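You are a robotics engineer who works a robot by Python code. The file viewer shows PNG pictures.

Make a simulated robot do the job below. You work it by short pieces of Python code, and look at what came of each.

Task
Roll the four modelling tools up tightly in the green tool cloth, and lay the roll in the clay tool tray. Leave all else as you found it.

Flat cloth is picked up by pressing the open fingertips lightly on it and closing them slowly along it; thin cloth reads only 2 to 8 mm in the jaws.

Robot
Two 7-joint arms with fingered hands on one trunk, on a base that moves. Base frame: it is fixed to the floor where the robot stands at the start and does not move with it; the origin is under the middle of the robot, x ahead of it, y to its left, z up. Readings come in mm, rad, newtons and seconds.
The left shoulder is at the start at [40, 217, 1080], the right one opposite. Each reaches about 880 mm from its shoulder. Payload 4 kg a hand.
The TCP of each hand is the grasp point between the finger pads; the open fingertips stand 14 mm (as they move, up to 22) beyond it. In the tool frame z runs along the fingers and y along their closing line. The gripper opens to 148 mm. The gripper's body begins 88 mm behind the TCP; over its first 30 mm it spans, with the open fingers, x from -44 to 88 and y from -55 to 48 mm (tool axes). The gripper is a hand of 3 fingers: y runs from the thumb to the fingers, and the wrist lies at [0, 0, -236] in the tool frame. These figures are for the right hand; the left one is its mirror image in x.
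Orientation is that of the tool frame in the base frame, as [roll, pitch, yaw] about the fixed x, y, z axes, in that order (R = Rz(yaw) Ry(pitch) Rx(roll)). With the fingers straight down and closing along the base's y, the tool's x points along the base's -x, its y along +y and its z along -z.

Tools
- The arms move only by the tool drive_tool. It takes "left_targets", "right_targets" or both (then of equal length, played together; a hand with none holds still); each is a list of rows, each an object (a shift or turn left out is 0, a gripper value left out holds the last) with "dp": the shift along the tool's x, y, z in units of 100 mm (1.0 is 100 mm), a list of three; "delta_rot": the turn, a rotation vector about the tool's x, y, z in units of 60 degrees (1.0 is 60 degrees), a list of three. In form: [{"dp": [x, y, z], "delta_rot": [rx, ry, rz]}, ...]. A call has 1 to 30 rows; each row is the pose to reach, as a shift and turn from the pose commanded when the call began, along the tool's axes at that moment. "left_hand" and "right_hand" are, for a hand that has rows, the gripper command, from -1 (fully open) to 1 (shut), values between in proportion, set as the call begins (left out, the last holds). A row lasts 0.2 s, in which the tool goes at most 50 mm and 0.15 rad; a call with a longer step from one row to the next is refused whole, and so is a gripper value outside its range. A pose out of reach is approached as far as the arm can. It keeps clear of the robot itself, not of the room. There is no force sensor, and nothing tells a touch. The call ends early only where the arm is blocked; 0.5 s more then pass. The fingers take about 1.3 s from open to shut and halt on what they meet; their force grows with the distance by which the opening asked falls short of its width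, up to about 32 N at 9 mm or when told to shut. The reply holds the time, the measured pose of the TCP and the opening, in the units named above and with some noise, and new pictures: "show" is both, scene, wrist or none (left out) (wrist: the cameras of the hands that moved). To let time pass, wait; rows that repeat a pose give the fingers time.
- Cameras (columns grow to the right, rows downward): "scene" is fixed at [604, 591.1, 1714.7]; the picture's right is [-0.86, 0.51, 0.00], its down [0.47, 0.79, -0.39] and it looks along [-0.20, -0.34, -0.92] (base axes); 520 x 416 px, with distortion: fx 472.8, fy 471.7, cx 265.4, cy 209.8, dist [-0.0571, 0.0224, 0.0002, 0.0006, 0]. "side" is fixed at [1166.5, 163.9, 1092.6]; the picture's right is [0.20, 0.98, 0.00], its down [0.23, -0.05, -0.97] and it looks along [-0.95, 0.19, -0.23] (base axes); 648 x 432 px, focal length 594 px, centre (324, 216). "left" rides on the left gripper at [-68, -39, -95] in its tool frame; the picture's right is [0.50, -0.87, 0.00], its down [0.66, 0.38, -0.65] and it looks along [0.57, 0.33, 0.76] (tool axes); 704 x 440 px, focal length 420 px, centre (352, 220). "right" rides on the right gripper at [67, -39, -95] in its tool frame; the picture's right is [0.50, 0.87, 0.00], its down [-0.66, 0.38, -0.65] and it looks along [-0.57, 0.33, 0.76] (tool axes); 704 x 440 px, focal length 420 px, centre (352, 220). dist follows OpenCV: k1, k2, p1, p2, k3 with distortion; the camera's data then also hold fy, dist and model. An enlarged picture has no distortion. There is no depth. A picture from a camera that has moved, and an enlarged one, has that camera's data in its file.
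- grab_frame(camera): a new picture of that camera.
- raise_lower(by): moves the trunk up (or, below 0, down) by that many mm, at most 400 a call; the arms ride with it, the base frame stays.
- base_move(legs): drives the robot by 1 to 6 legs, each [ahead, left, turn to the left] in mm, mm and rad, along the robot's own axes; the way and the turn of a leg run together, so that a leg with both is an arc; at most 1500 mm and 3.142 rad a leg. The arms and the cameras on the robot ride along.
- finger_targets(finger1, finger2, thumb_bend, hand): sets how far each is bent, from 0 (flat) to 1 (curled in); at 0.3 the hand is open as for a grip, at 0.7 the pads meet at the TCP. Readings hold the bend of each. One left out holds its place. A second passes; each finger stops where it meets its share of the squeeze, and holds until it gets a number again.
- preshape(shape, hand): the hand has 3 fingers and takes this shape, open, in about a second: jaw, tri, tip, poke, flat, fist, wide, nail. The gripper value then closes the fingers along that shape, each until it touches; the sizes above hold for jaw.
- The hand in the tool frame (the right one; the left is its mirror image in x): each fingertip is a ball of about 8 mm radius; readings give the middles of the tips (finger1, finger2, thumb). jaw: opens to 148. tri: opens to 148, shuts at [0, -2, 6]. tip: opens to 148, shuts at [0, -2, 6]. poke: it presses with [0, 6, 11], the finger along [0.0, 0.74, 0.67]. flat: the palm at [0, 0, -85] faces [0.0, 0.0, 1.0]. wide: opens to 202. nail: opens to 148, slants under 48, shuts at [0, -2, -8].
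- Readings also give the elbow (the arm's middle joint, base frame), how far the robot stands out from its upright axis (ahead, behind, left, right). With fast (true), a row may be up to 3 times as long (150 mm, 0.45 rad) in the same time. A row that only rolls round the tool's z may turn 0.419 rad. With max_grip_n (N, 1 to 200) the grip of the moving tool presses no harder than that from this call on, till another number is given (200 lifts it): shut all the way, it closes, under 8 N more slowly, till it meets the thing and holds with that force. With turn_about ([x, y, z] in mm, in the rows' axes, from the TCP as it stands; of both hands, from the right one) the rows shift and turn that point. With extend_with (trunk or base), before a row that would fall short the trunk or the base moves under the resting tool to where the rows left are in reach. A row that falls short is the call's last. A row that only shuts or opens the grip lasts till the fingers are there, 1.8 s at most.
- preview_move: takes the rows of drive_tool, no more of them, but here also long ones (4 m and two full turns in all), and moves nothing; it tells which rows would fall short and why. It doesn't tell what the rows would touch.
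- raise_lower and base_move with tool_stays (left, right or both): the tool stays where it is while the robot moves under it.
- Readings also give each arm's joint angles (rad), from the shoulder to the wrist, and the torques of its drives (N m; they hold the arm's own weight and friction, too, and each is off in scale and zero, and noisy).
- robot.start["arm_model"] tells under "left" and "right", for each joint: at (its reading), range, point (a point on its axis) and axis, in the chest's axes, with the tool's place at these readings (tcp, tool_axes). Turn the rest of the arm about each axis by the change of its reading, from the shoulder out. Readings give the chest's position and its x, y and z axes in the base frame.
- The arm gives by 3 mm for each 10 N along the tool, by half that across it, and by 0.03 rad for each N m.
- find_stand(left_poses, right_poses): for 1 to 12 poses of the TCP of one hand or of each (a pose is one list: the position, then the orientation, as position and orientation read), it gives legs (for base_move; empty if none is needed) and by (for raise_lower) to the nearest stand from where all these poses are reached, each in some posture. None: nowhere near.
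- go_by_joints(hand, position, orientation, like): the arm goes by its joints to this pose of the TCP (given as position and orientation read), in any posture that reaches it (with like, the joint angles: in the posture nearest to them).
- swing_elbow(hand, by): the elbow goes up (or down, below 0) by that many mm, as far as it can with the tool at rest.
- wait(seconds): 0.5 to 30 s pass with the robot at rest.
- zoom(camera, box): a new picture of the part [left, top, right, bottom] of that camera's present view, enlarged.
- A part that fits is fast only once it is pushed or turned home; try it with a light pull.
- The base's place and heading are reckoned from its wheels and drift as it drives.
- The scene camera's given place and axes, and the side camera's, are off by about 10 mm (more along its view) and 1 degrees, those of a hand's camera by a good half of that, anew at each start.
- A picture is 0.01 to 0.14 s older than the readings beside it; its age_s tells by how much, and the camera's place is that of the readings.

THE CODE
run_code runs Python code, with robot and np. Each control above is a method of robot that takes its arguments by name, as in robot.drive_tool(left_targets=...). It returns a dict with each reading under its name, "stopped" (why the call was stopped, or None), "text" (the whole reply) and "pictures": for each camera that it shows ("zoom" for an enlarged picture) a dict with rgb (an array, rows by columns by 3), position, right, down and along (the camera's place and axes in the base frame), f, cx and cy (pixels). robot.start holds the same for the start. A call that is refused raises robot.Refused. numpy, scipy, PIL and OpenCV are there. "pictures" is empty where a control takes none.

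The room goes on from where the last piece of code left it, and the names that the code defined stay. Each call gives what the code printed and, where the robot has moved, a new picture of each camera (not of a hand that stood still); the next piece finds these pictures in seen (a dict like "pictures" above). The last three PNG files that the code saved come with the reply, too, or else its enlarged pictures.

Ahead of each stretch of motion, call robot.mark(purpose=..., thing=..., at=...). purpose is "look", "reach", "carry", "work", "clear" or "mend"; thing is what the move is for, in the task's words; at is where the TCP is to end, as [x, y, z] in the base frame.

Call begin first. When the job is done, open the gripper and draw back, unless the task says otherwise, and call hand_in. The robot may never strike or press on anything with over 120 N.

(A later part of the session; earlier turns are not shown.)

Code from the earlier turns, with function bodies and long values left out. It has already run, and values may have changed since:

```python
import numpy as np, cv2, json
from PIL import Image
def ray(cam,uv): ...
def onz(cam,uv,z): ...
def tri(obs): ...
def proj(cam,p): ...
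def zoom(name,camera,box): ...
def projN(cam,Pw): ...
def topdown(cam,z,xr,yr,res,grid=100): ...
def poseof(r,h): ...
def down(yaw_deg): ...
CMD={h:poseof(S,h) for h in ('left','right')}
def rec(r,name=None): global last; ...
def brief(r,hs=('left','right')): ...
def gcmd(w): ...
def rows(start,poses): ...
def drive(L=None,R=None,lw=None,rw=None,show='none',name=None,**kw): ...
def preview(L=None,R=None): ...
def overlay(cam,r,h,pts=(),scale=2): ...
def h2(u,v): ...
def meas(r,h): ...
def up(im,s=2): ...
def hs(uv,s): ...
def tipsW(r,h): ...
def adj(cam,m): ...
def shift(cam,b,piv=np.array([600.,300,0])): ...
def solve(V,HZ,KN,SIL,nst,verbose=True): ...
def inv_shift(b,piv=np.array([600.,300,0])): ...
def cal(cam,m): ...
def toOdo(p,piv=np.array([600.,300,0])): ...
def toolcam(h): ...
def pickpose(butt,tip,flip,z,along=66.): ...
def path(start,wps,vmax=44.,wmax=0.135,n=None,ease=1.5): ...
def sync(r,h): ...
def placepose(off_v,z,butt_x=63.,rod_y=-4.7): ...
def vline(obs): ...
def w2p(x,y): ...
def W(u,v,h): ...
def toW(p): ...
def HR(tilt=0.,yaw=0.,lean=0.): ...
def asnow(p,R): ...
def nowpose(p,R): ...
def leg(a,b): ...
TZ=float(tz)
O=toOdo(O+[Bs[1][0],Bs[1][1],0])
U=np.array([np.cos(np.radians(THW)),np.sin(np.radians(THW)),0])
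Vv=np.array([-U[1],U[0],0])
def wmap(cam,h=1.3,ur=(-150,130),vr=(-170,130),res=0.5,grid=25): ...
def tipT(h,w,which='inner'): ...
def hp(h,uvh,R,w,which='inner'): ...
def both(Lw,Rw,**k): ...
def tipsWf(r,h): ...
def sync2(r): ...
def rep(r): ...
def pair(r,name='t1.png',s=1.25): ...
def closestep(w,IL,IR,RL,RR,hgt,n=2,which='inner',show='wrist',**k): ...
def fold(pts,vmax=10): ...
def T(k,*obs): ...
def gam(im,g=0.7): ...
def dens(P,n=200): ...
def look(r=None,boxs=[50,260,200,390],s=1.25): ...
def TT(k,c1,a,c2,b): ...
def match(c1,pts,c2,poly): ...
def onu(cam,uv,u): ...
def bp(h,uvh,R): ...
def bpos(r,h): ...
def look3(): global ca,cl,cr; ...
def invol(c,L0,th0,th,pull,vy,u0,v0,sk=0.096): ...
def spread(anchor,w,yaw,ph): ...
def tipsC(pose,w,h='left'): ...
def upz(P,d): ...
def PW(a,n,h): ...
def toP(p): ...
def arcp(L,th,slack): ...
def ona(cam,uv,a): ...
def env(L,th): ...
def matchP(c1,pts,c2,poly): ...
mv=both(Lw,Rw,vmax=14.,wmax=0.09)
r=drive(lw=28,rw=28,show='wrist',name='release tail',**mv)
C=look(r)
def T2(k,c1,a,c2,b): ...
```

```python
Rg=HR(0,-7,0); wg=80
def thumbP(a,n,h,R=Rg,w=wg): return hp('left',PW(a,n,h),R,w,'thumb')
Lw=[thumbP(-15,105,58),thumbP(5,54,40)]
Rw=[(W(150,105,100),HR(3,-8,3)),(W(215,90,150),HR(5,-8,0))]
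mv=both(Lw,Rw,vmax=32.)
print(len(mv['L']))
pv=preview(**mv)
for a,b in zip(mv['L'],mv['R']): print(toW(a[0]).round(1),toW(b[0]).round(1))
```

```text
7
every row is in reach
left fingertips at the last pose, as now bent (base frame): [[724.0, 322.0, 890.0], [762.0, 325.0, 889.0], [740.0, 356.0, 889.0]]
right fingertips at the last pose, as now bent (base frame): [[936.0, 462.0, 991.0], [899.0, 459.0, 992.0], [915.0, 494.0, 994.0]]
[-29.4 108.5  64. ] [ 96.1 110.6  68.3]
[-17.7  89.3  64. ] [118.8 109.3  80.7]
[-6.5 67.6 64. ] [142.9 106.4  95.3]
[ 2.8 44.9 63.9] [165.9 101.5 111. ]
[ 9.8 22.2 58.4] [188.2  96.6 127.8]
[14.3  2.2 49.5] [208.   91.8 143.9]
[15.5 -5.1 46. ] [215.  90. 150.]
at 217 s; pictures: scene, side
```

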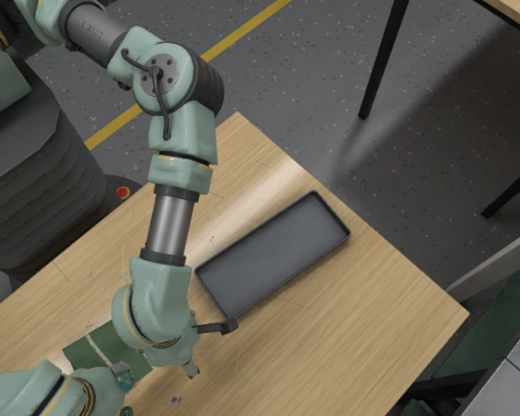

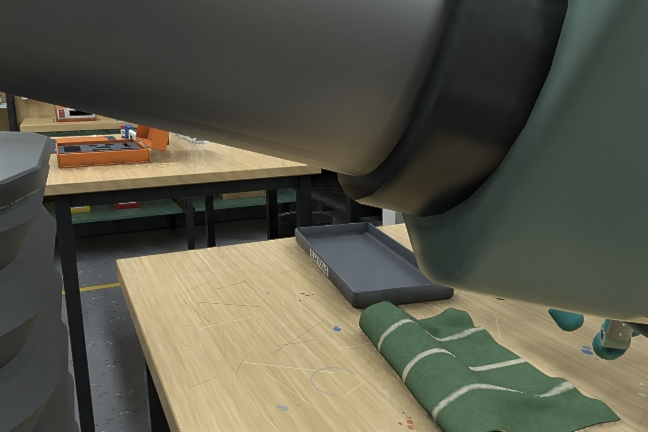

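```python
robot.mark(purpose='reach',thing='roll of tools in the green tool cloth',at=[float(x) for x in thumbP(5,53,10.5)[0]])
r=drive(lw=wg,show='wrist',name='over bundle',**mv)
rep(r); print([toP(t).round(1).tolist() for t in tipsWf(r,'left')]); print(r['right_elbow'])
C=look(r)
```

```text
left tcp [15.2 -6.2 44.9] cmd [15.5 -5.1 46. ] w 79.5 tipsW [[-28.0, -24.8, 39.4], [52.7, -35.9, 39.4], [21.1, 41.9, 38.4]] 
    tips [[-40.6, 23.8, 5.6], [40.9, 24.9, 5.6], [0.0, -48.4, 6.4]] tau [18.4, 0.94, 5.04, -0.95, -0.06, 0.07, -0.06]
right tcp [214.3  91.  149.1] cmd [215.  90. 150.] w 27.0 tipsW [[231.1, 78.0, 141.5], [193.2, 83.2, 142.3], [217.8, 113.1, 145.0]] 
    tips [[18.6, 11.1, 6.4], [-19.7, 11.2, 6.1], [0.5, -21.9, 6.1]] tau [20.04, 0.07, 5.91, 1.43, -0.07, 0.0, 0.06]
[[-36.0, -18.7, 39.4], [45.4, -20.2, 39.4], [4.8, 53.3, 38.4]]
[1137.7, 300.6, 1138.4]
at 220 s; pictures: scene, right, left, side, t1.png, t2.png, t3.png
```

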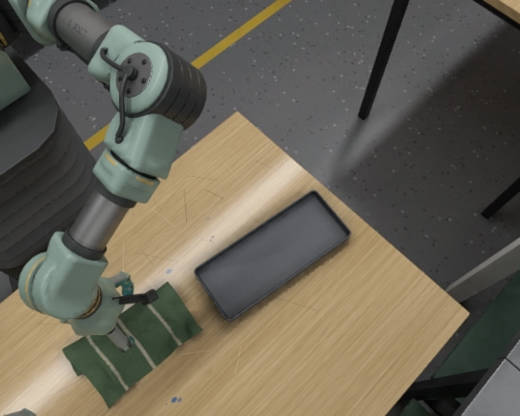

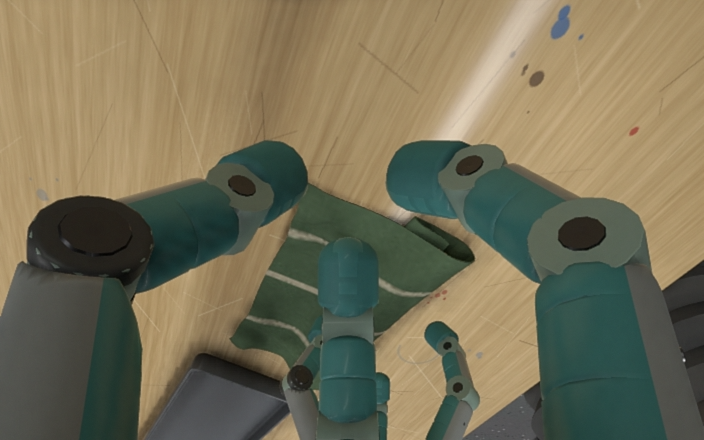

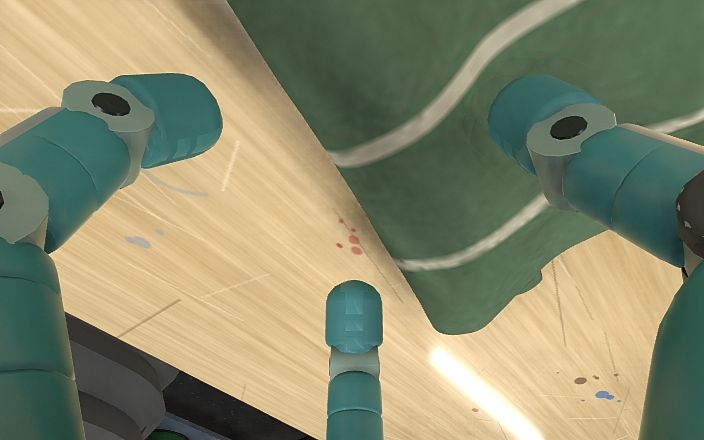

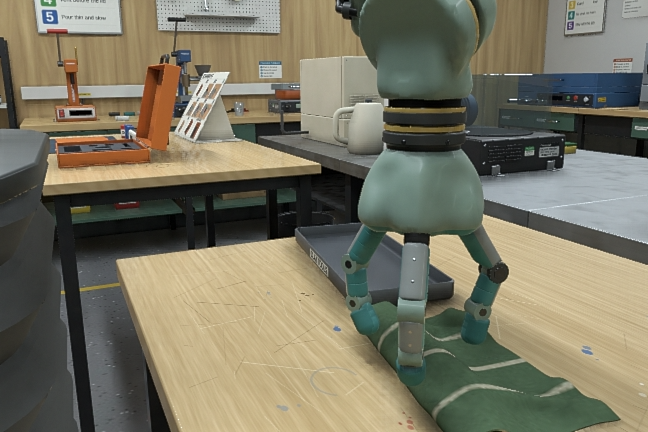

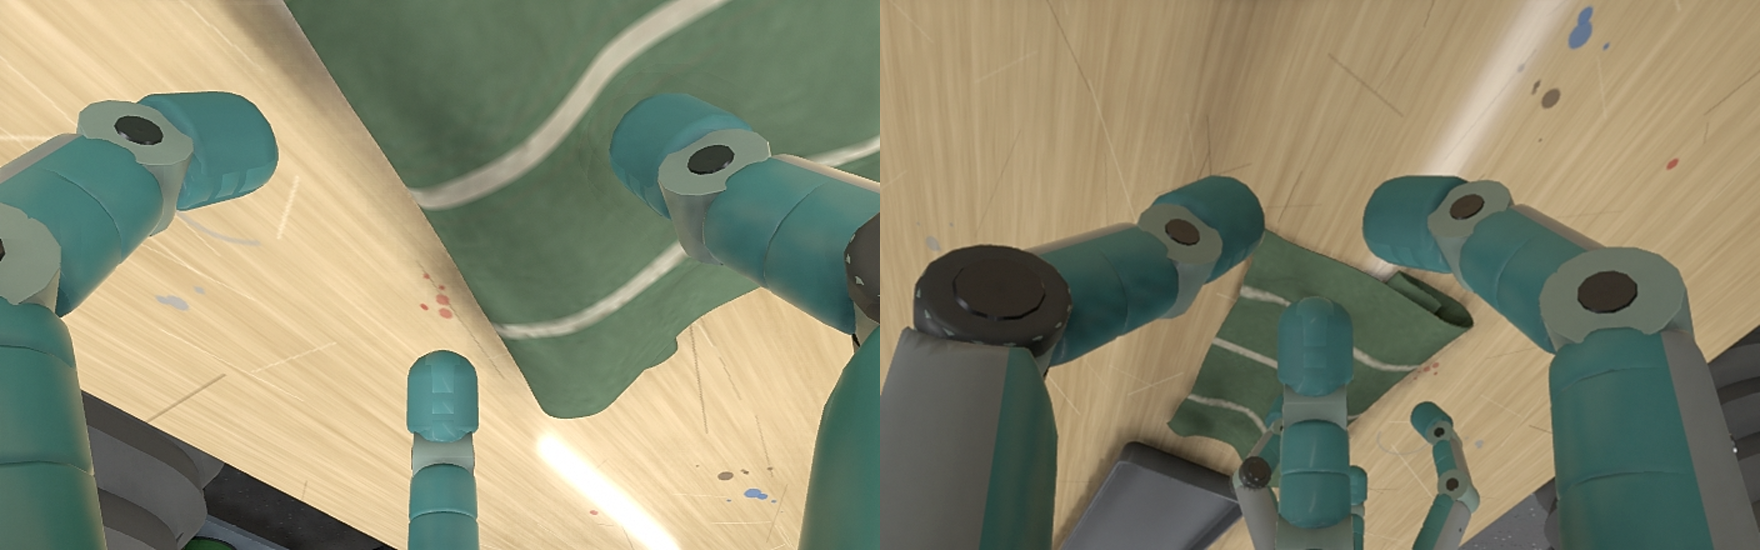

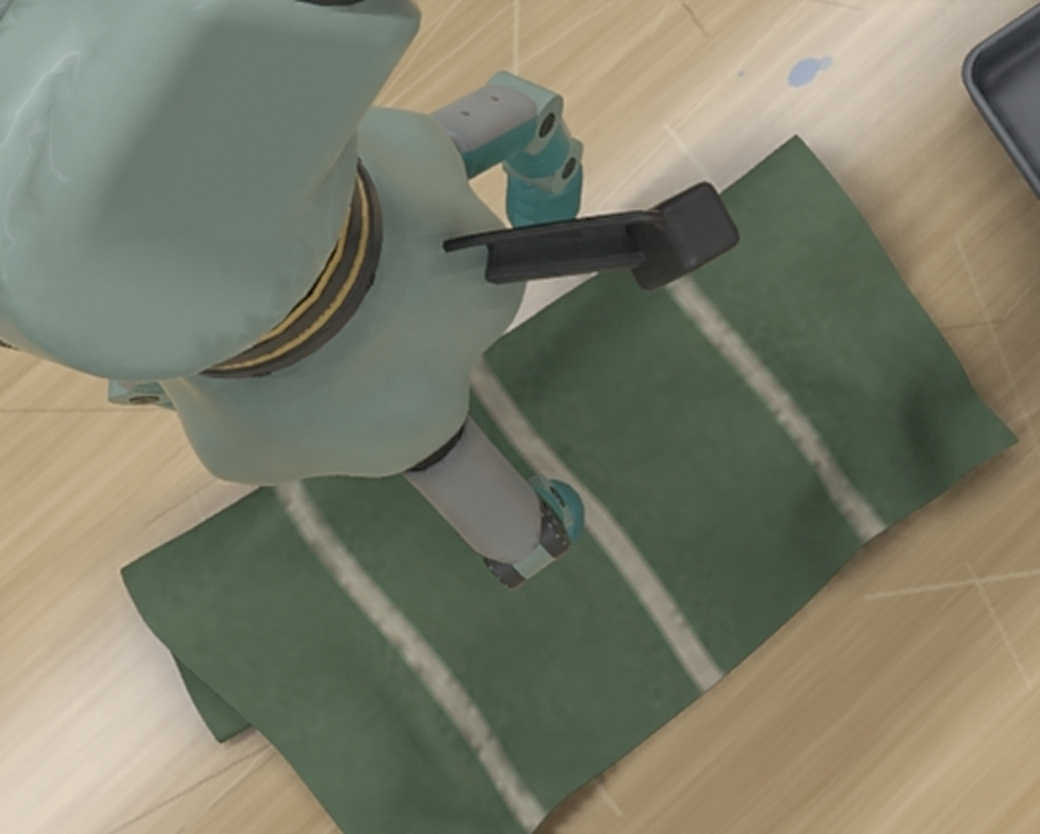

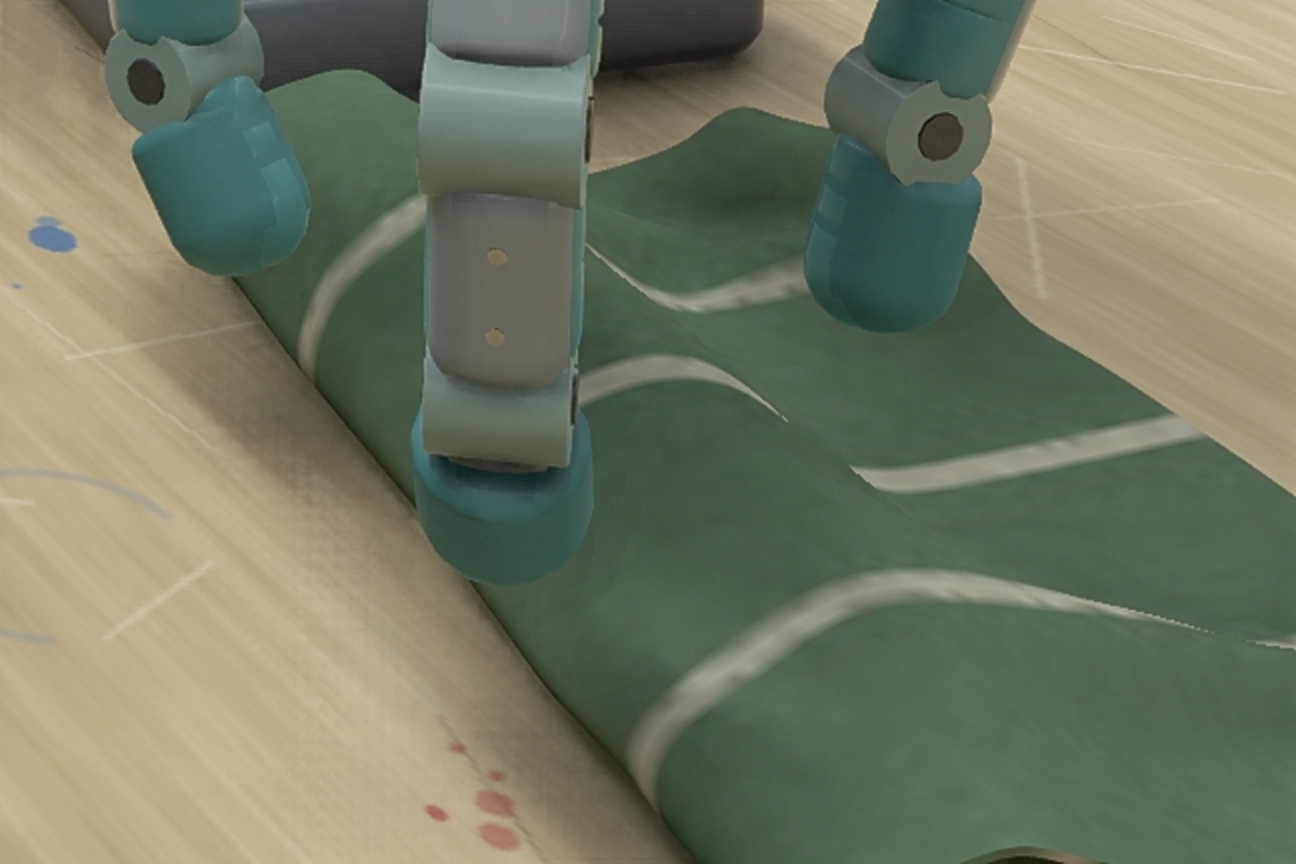

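```python
print('front edge (h=9):',[toP(toW(onz(C['left'],q,TZ+9))).round(1).tolist() for q in ((228,0),(275,75),(328,151),(365,208),(395,260),(432,325))])
print('mid stripe by left+side:')
Ls=[(330,158),(355,159),(385,148),(415,128),(445,100),(465,72),(490,46),(520,22),(560,0)]
out=[]
Sp=[(462,565),(458,520),(500,450),(570,395),(650,365),(720,375),(780,415),(860,475),(900,482),(1050,457),(1190,426)]
D=dens(np.array(Sp,float),400)
for q in Ls:
    best=None
    for a_ in D:
        p,e=tri([(C['left'],np.array(q,float)),(C['side'],h2(*a_))]); s=np.sum(np.abs(e))
        if best is None or s<best[0]: best=(s,toP(toW(p)))
    out.append(best[1].round(1).tolist()+[round(float(best[0]),1)])
print(out)
p,R=meas(r,'left')
for t in r['left_fingertips']:
    q=p+R.apply(t); u,v=projN(C['side'],q[None,None]); print('tip in side x2',2*float(u[0,0])+.5,2*float(v[0,0])+.5)
```

```text
front edge (h=9): [[-51.9, -2.5, 9.0], [-28.8, -4.1, 9.0], [1.9, -4.6, 9.0], [30.5, -5.9, 9.0], [62.1, -8.9, 9.0], [113.8, -13.9, 9.0]]
mid stripe by left+side:
[[4.4, -5.3, 9.4, 0.0], [2.3, 5.9, 21.6, 0.1], [1.3, 16.8, 25.6, 0.0], [-0.2, 27.2, 25.4, 0.1], [-1.3, 37.8, 20.6, 0.0], [-3.1, 45.8, 14.2, 0.0], [-2.9, 55.2, 6.1, 0.0], [-3.0, 65.6, 1.1, 0.1], [-3.0, 77.3, 1.0, 0.2]]
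tip in side x2 252.1795258506389 210.75040517873475
tip in side x2 494.91803279062924 479.80304829906
tip in side x2 867.0744007086739 266.28631095305064
at 220 s; pictures: none, as the robot has not moved
```

```python
Rg=HR(0,-7.8,0)
tg=hp('left',PW(5,53.5,11.5),Rg,wg,'thumb')
Lp=path(CMD['left'],[tg],vmax=11.)
r=drive(L=Lp,name='down on bundle')
print([toP(t).round(1).tolist() for t in tipsWf(r,'left')],r['left_grip_width'])
z=robot.zoom(camera='side',box=[330,290,540,432])['pictures']['zoom']; Image.fromarray(up(gam(z['rgb'],.8),2)).save('t3.png')
z=robot.grab_frame(camera='left')['pictures']['left']; Image.fromarray(up(gam(z['rgb'],.85),1.5)).save('t1.png')
```

```text
[[-36.2, -18.8, 12.3], [45.3, -21.0, 12.3], [5.3, 52.9, 11.1]] 79.5
at 221 s; pictures: scene, left, side, t3.png, t1.png
```

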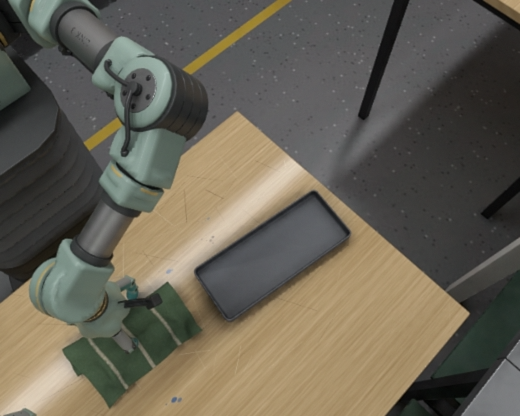

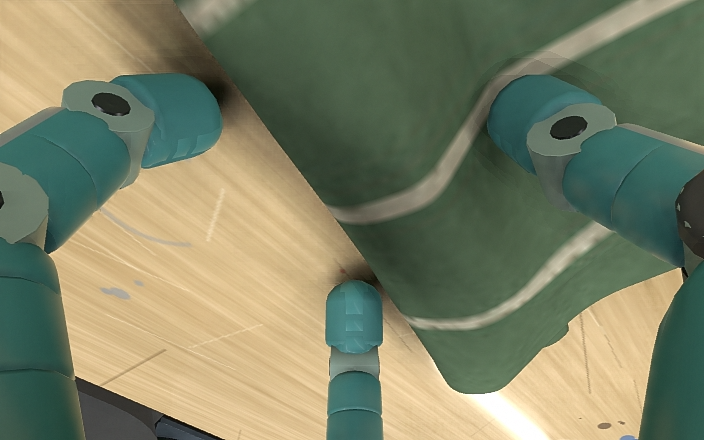

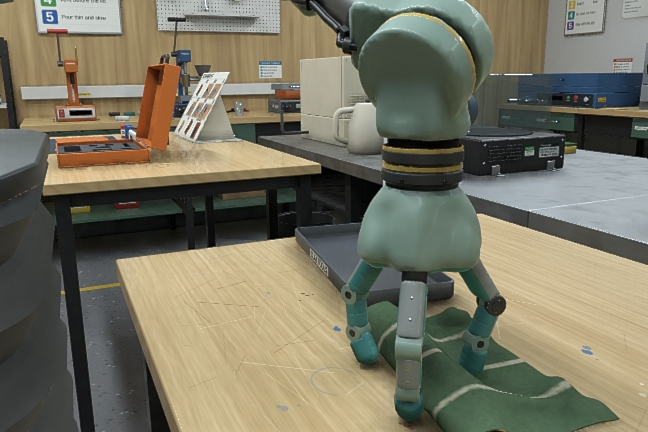

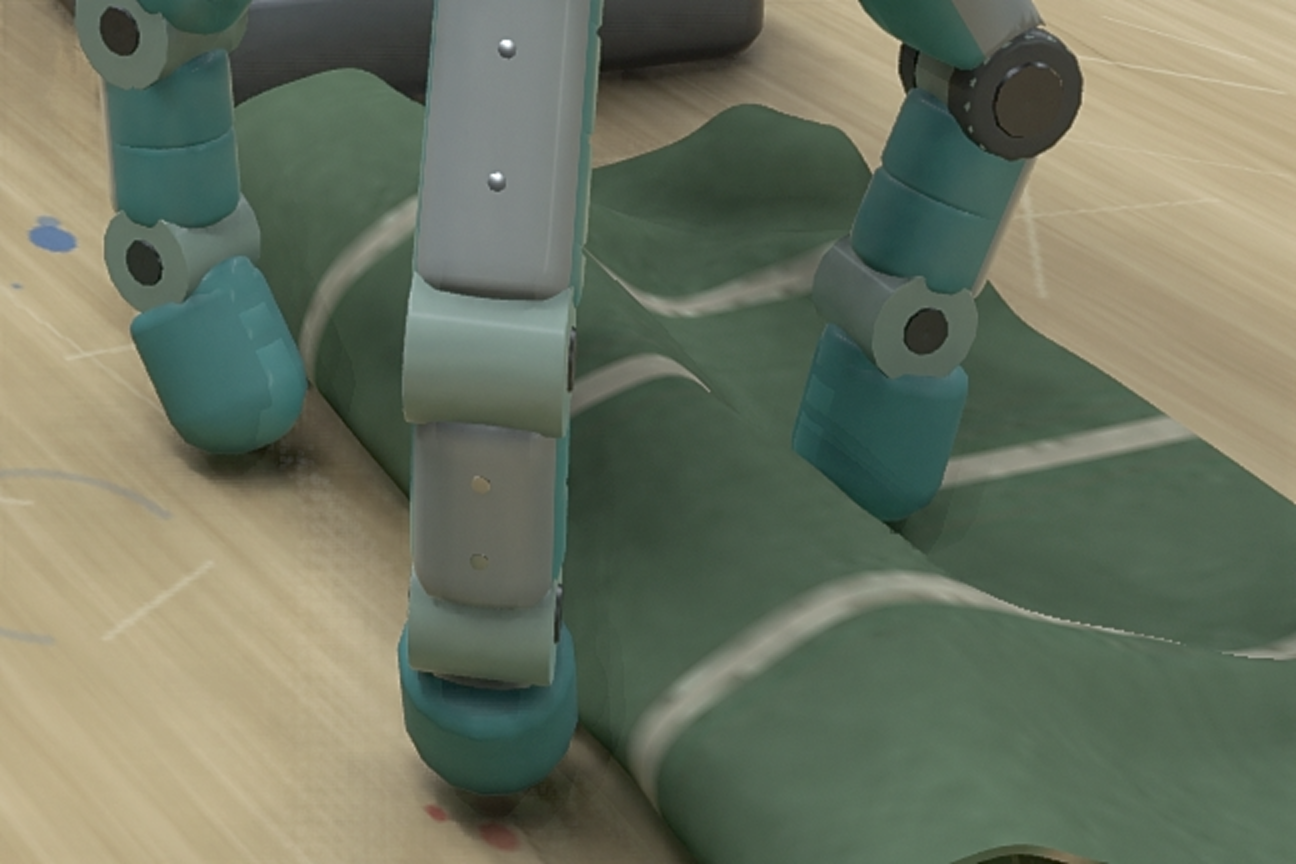

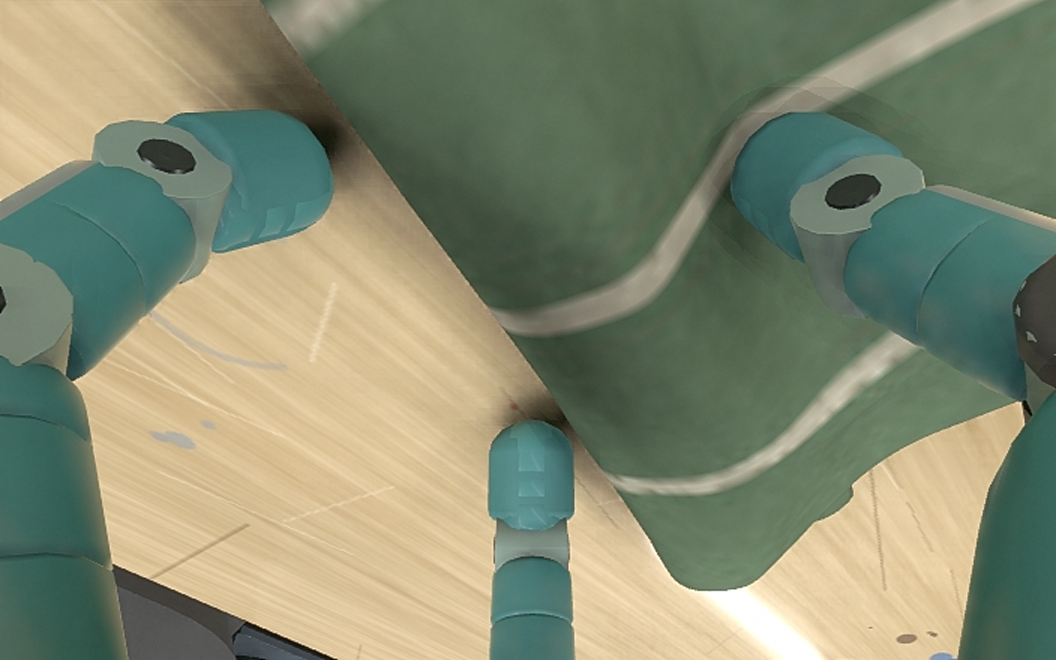

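```python
p0,R0=CMD['left']
dv=W(*PW(0,1.0,0))-W(*PW(0,0,0))
Lp=[(p0+dv*min(1,(i+1)/2)+np.array([0,0,-1.8*min(1,(i+1)/2)]),R0) for i in range(5)]
r=drive(L=Lp,lw=0,max_grip_n=10,show='wrist',name='grip bundle')
print([toP(t).round(1).tolist() for t in tipsWf(r,'left')],r['left_grip_width'],r['left_bend']); print(r['text'][:400])
C=look(r)
```

```text
[[-23.7, -13.6, 10.8], [33.9, -13.3, 11.0], [6.4, 40.6, 10.8]] 53.0 [0.56, 0.56, 0.55]
time_s: 222.6
left_position: [742.2, 333.7, 866.5]
left_orientation: [3.14, -0.001, 0.07]
left_grip_width: 53.0
left_shape: jaw
left_bend: [0.56, 0.56, 0.55]
left_fingertips: [[-28.2, 18.7, 5.9], [29.4, 17.0, 5.8], [0.6, -36.2, 5.9]]
left_joint angles: [1.761, 0.11, -2.094, 1.653, -1.749, 1.25, 0.983]
left_joint torques: [16.33, 0.56, 4.1, -1.05, -0.07, 0.23, -0.09]
left_elbow: [518.4, 224.1, 1235
at 223 s; pictures: scene, left, side, t1.png, t2.png, t3.png
```

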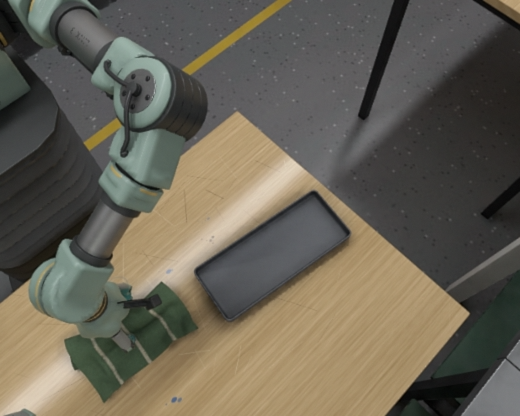

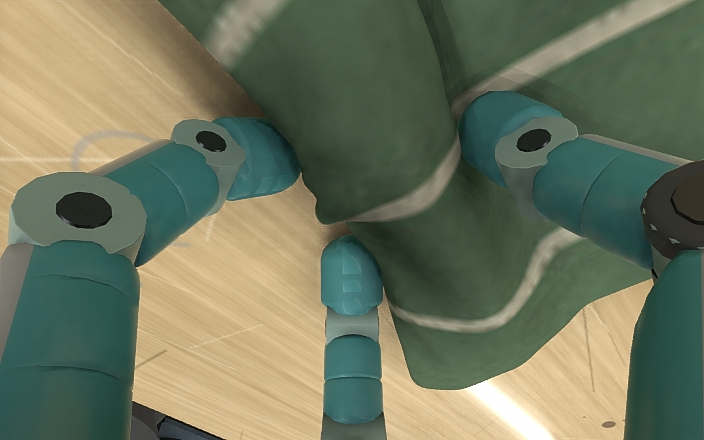

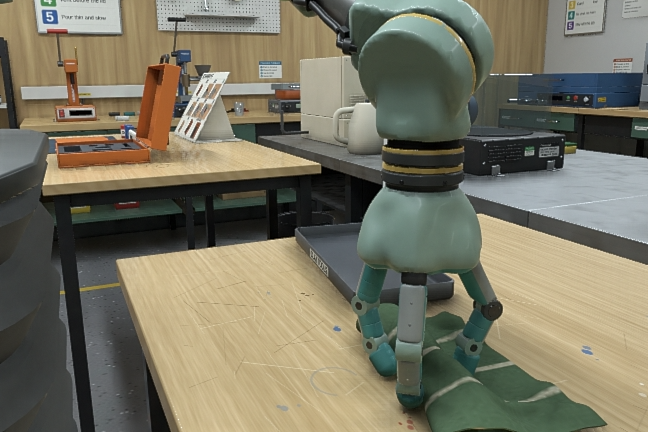

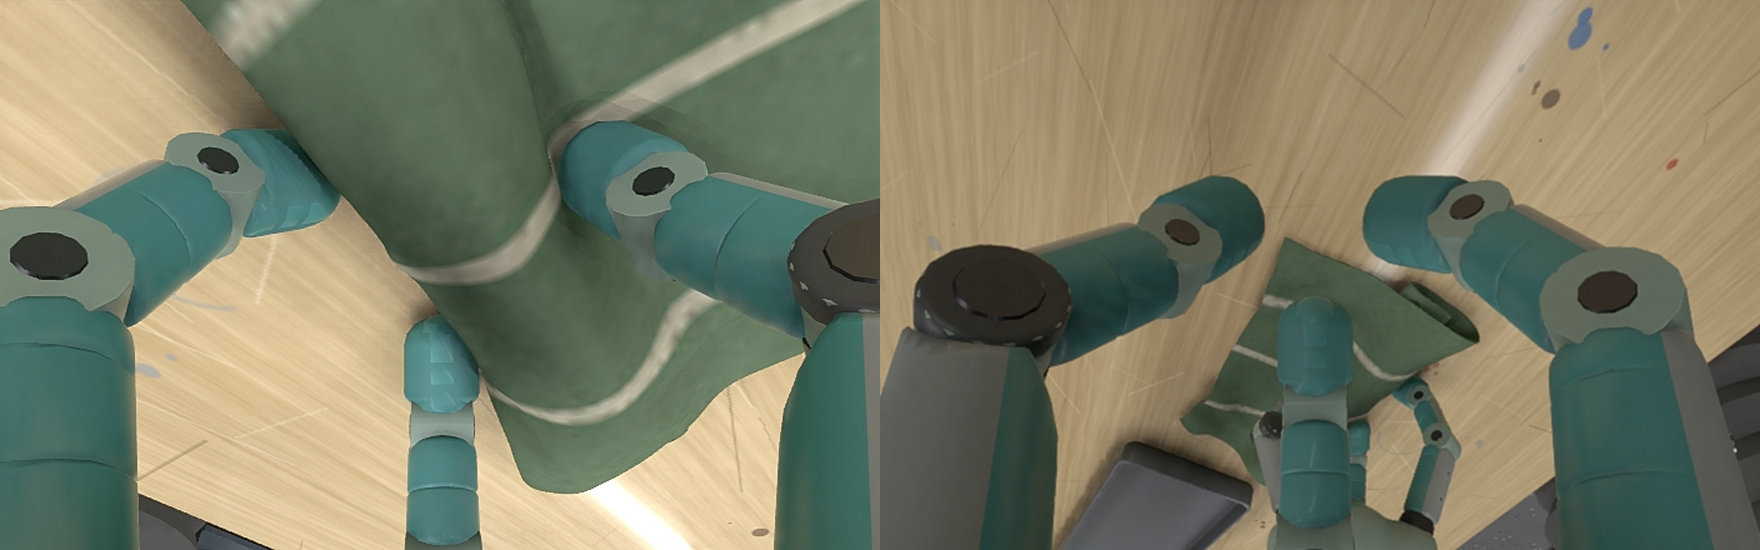

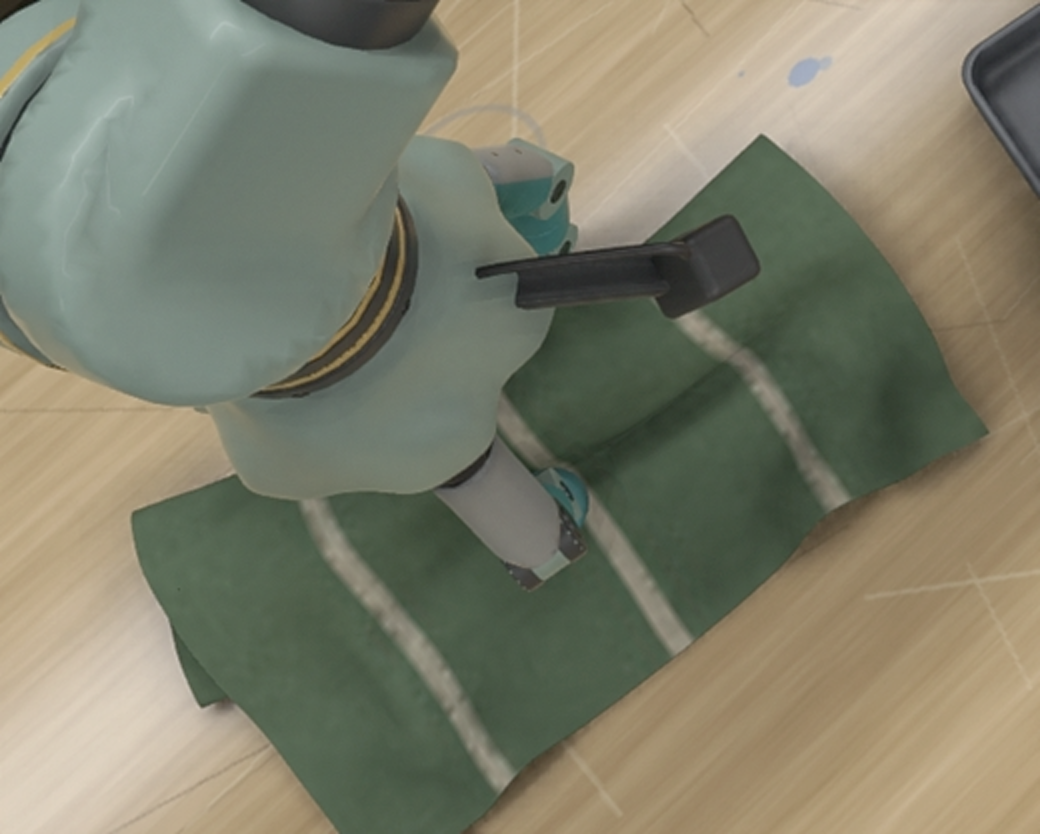

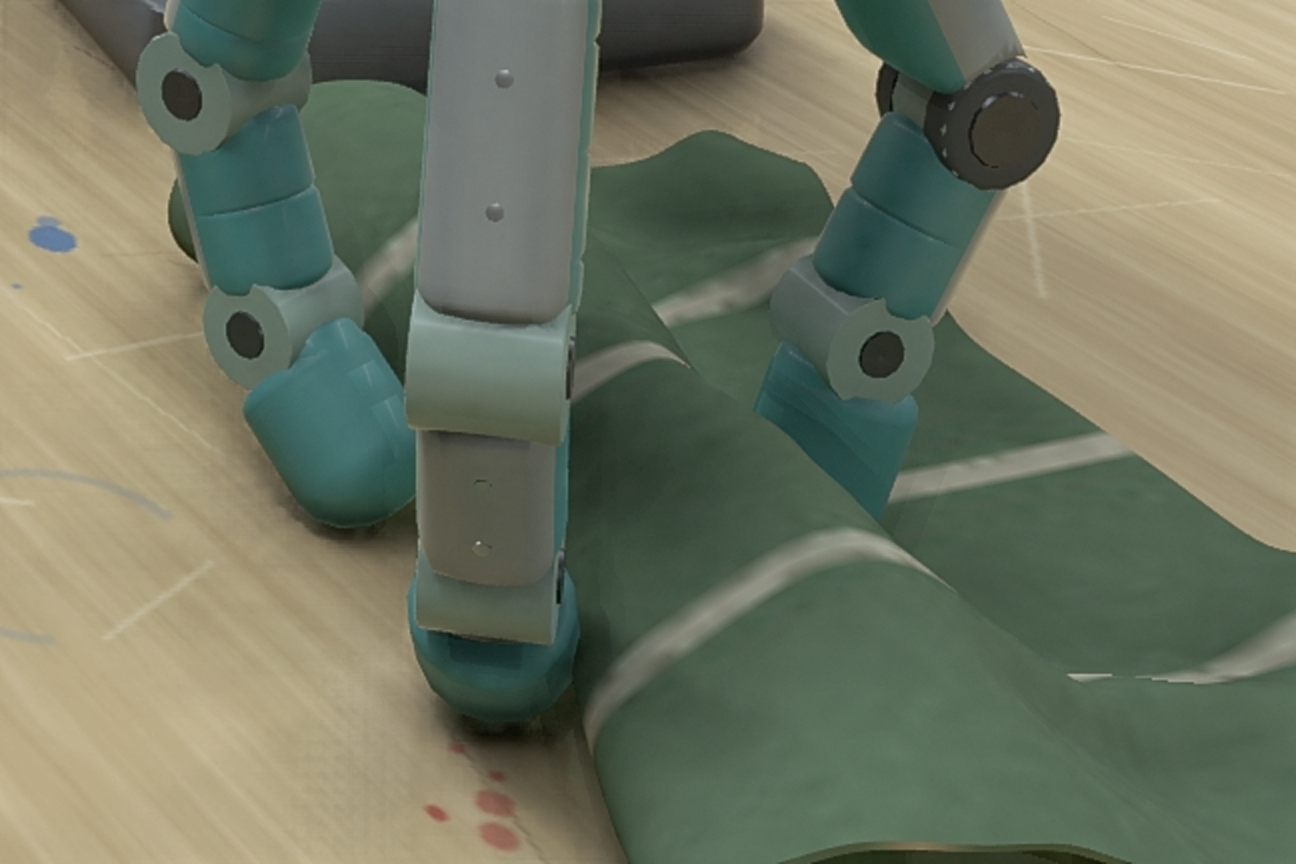

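```python
g=robot.grab_frame(camera='left'); print(g['text'][:700])
C=look()
```

```text
taken
at 224 s; pictures: t1.png, t2.png, t3.png
```

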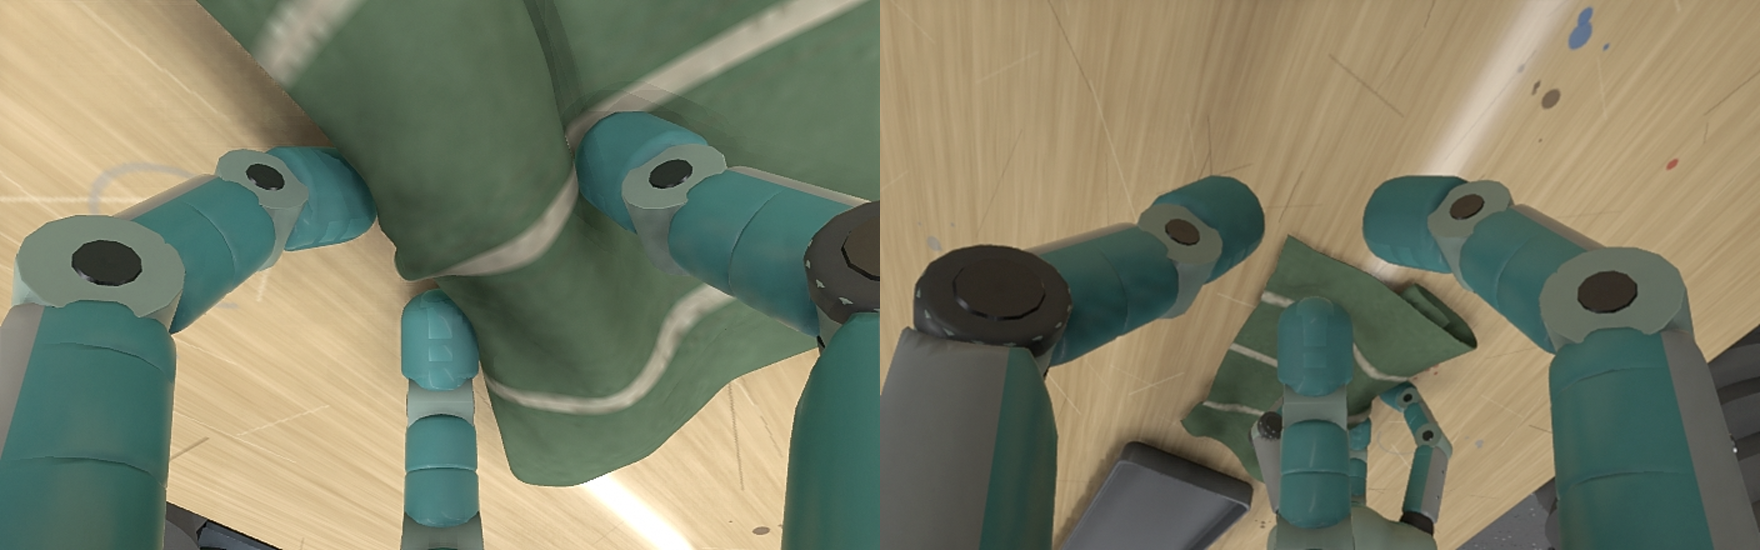

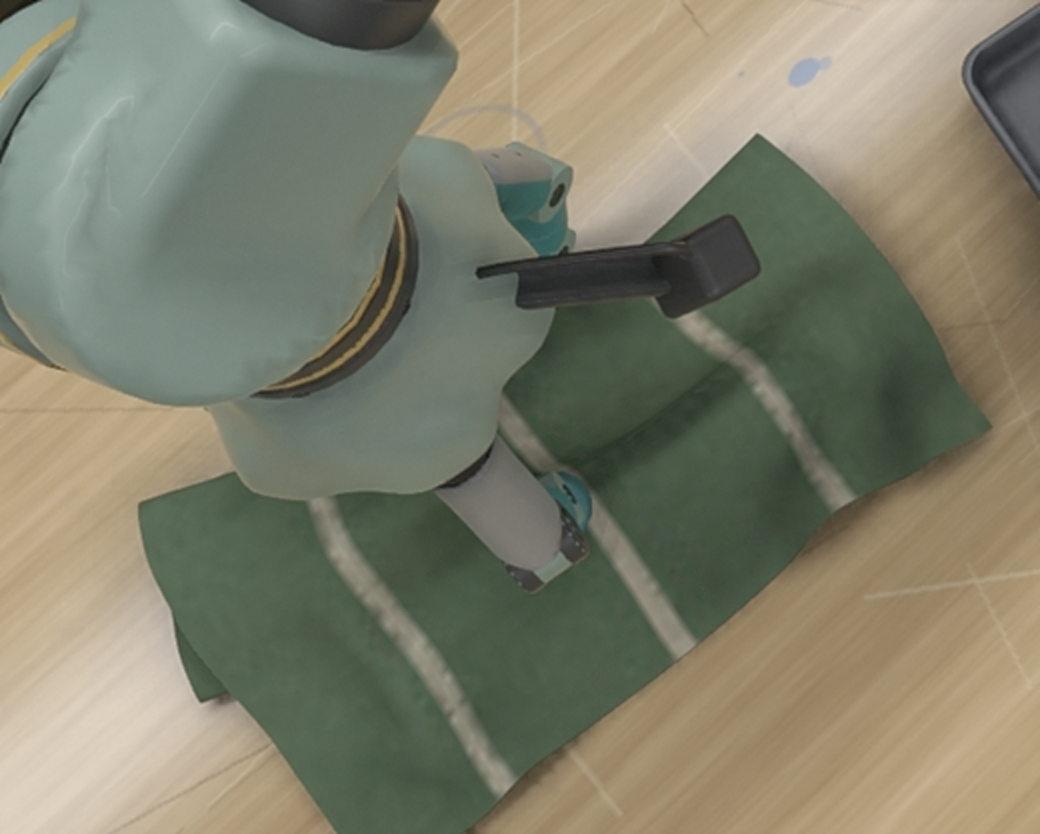

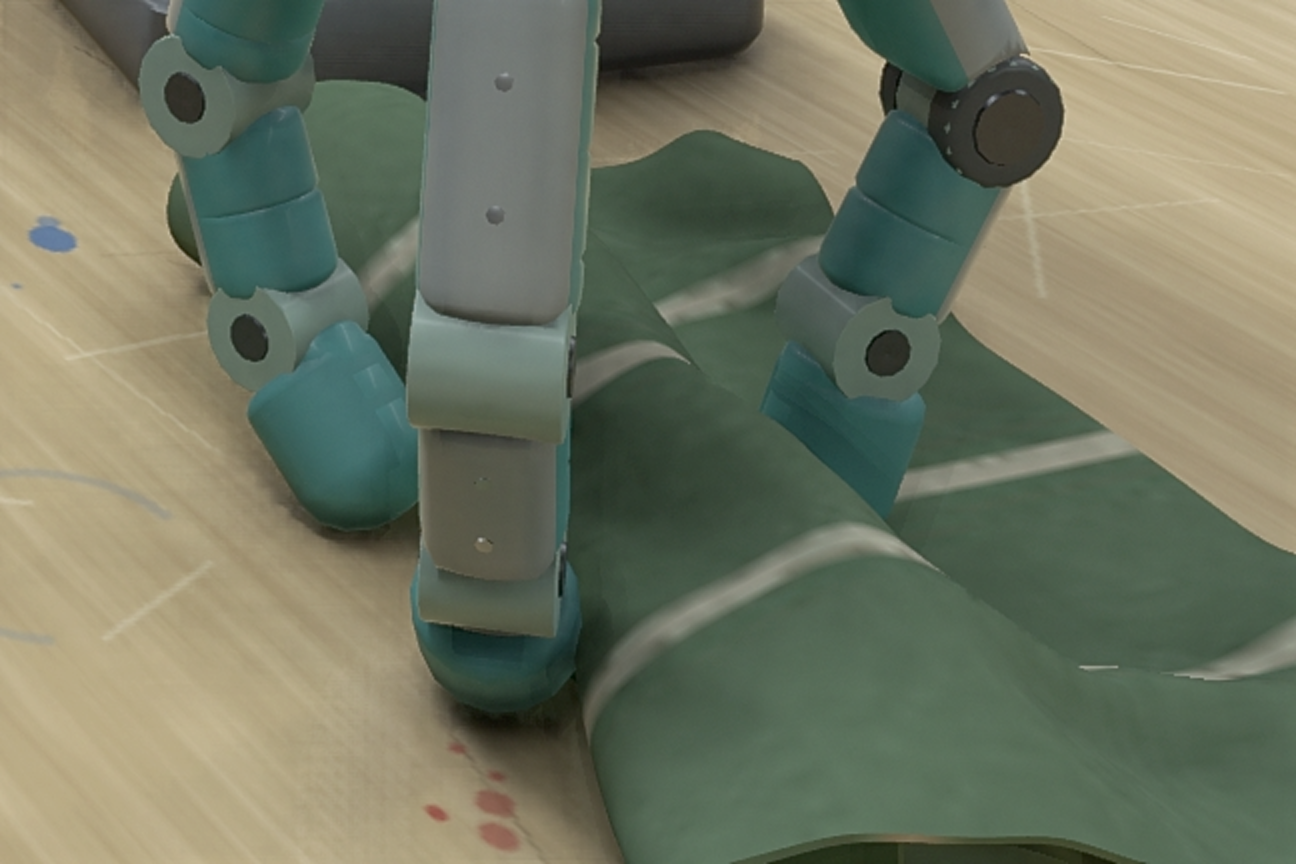

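```python
pv=preview(L=[CMD['left']])
print([k for k in pv])
import re
m=re.search(r'\[\[.*\]\]',pv['text']); tp=np.array(eval(m.group(0)))
print([toP(toW(t)).round(1).tolist() for t in tp]); print('tool',CMD['left'][1].inv().apply(tp-CMD['left'][0]).round(1))
look3()
```

```text
every row is in reach
left fingertips at the last pose, as now bent (base frame): [[721.0, 320.0, 858.0], [762.0, 323.0, 857.0], [738.0, 375.0, 858.0]]
['stopped', 'text', 'every row is in reach', 'left fingertips at the last pose, as now bent (base frame)', 'pictures']
[[-16.8, -7.9, 8.8], [24.3, -8.8, 7.8], [5.3, 45.2, 8.8]]
tool [[-20.7  14.8   6.9]
 [ 20.4  15.    7.9]
 [  0.5 -38.7   6.9]]
at 224 s; pictures: scene, side, t1.png, t2.png, t3.png
```

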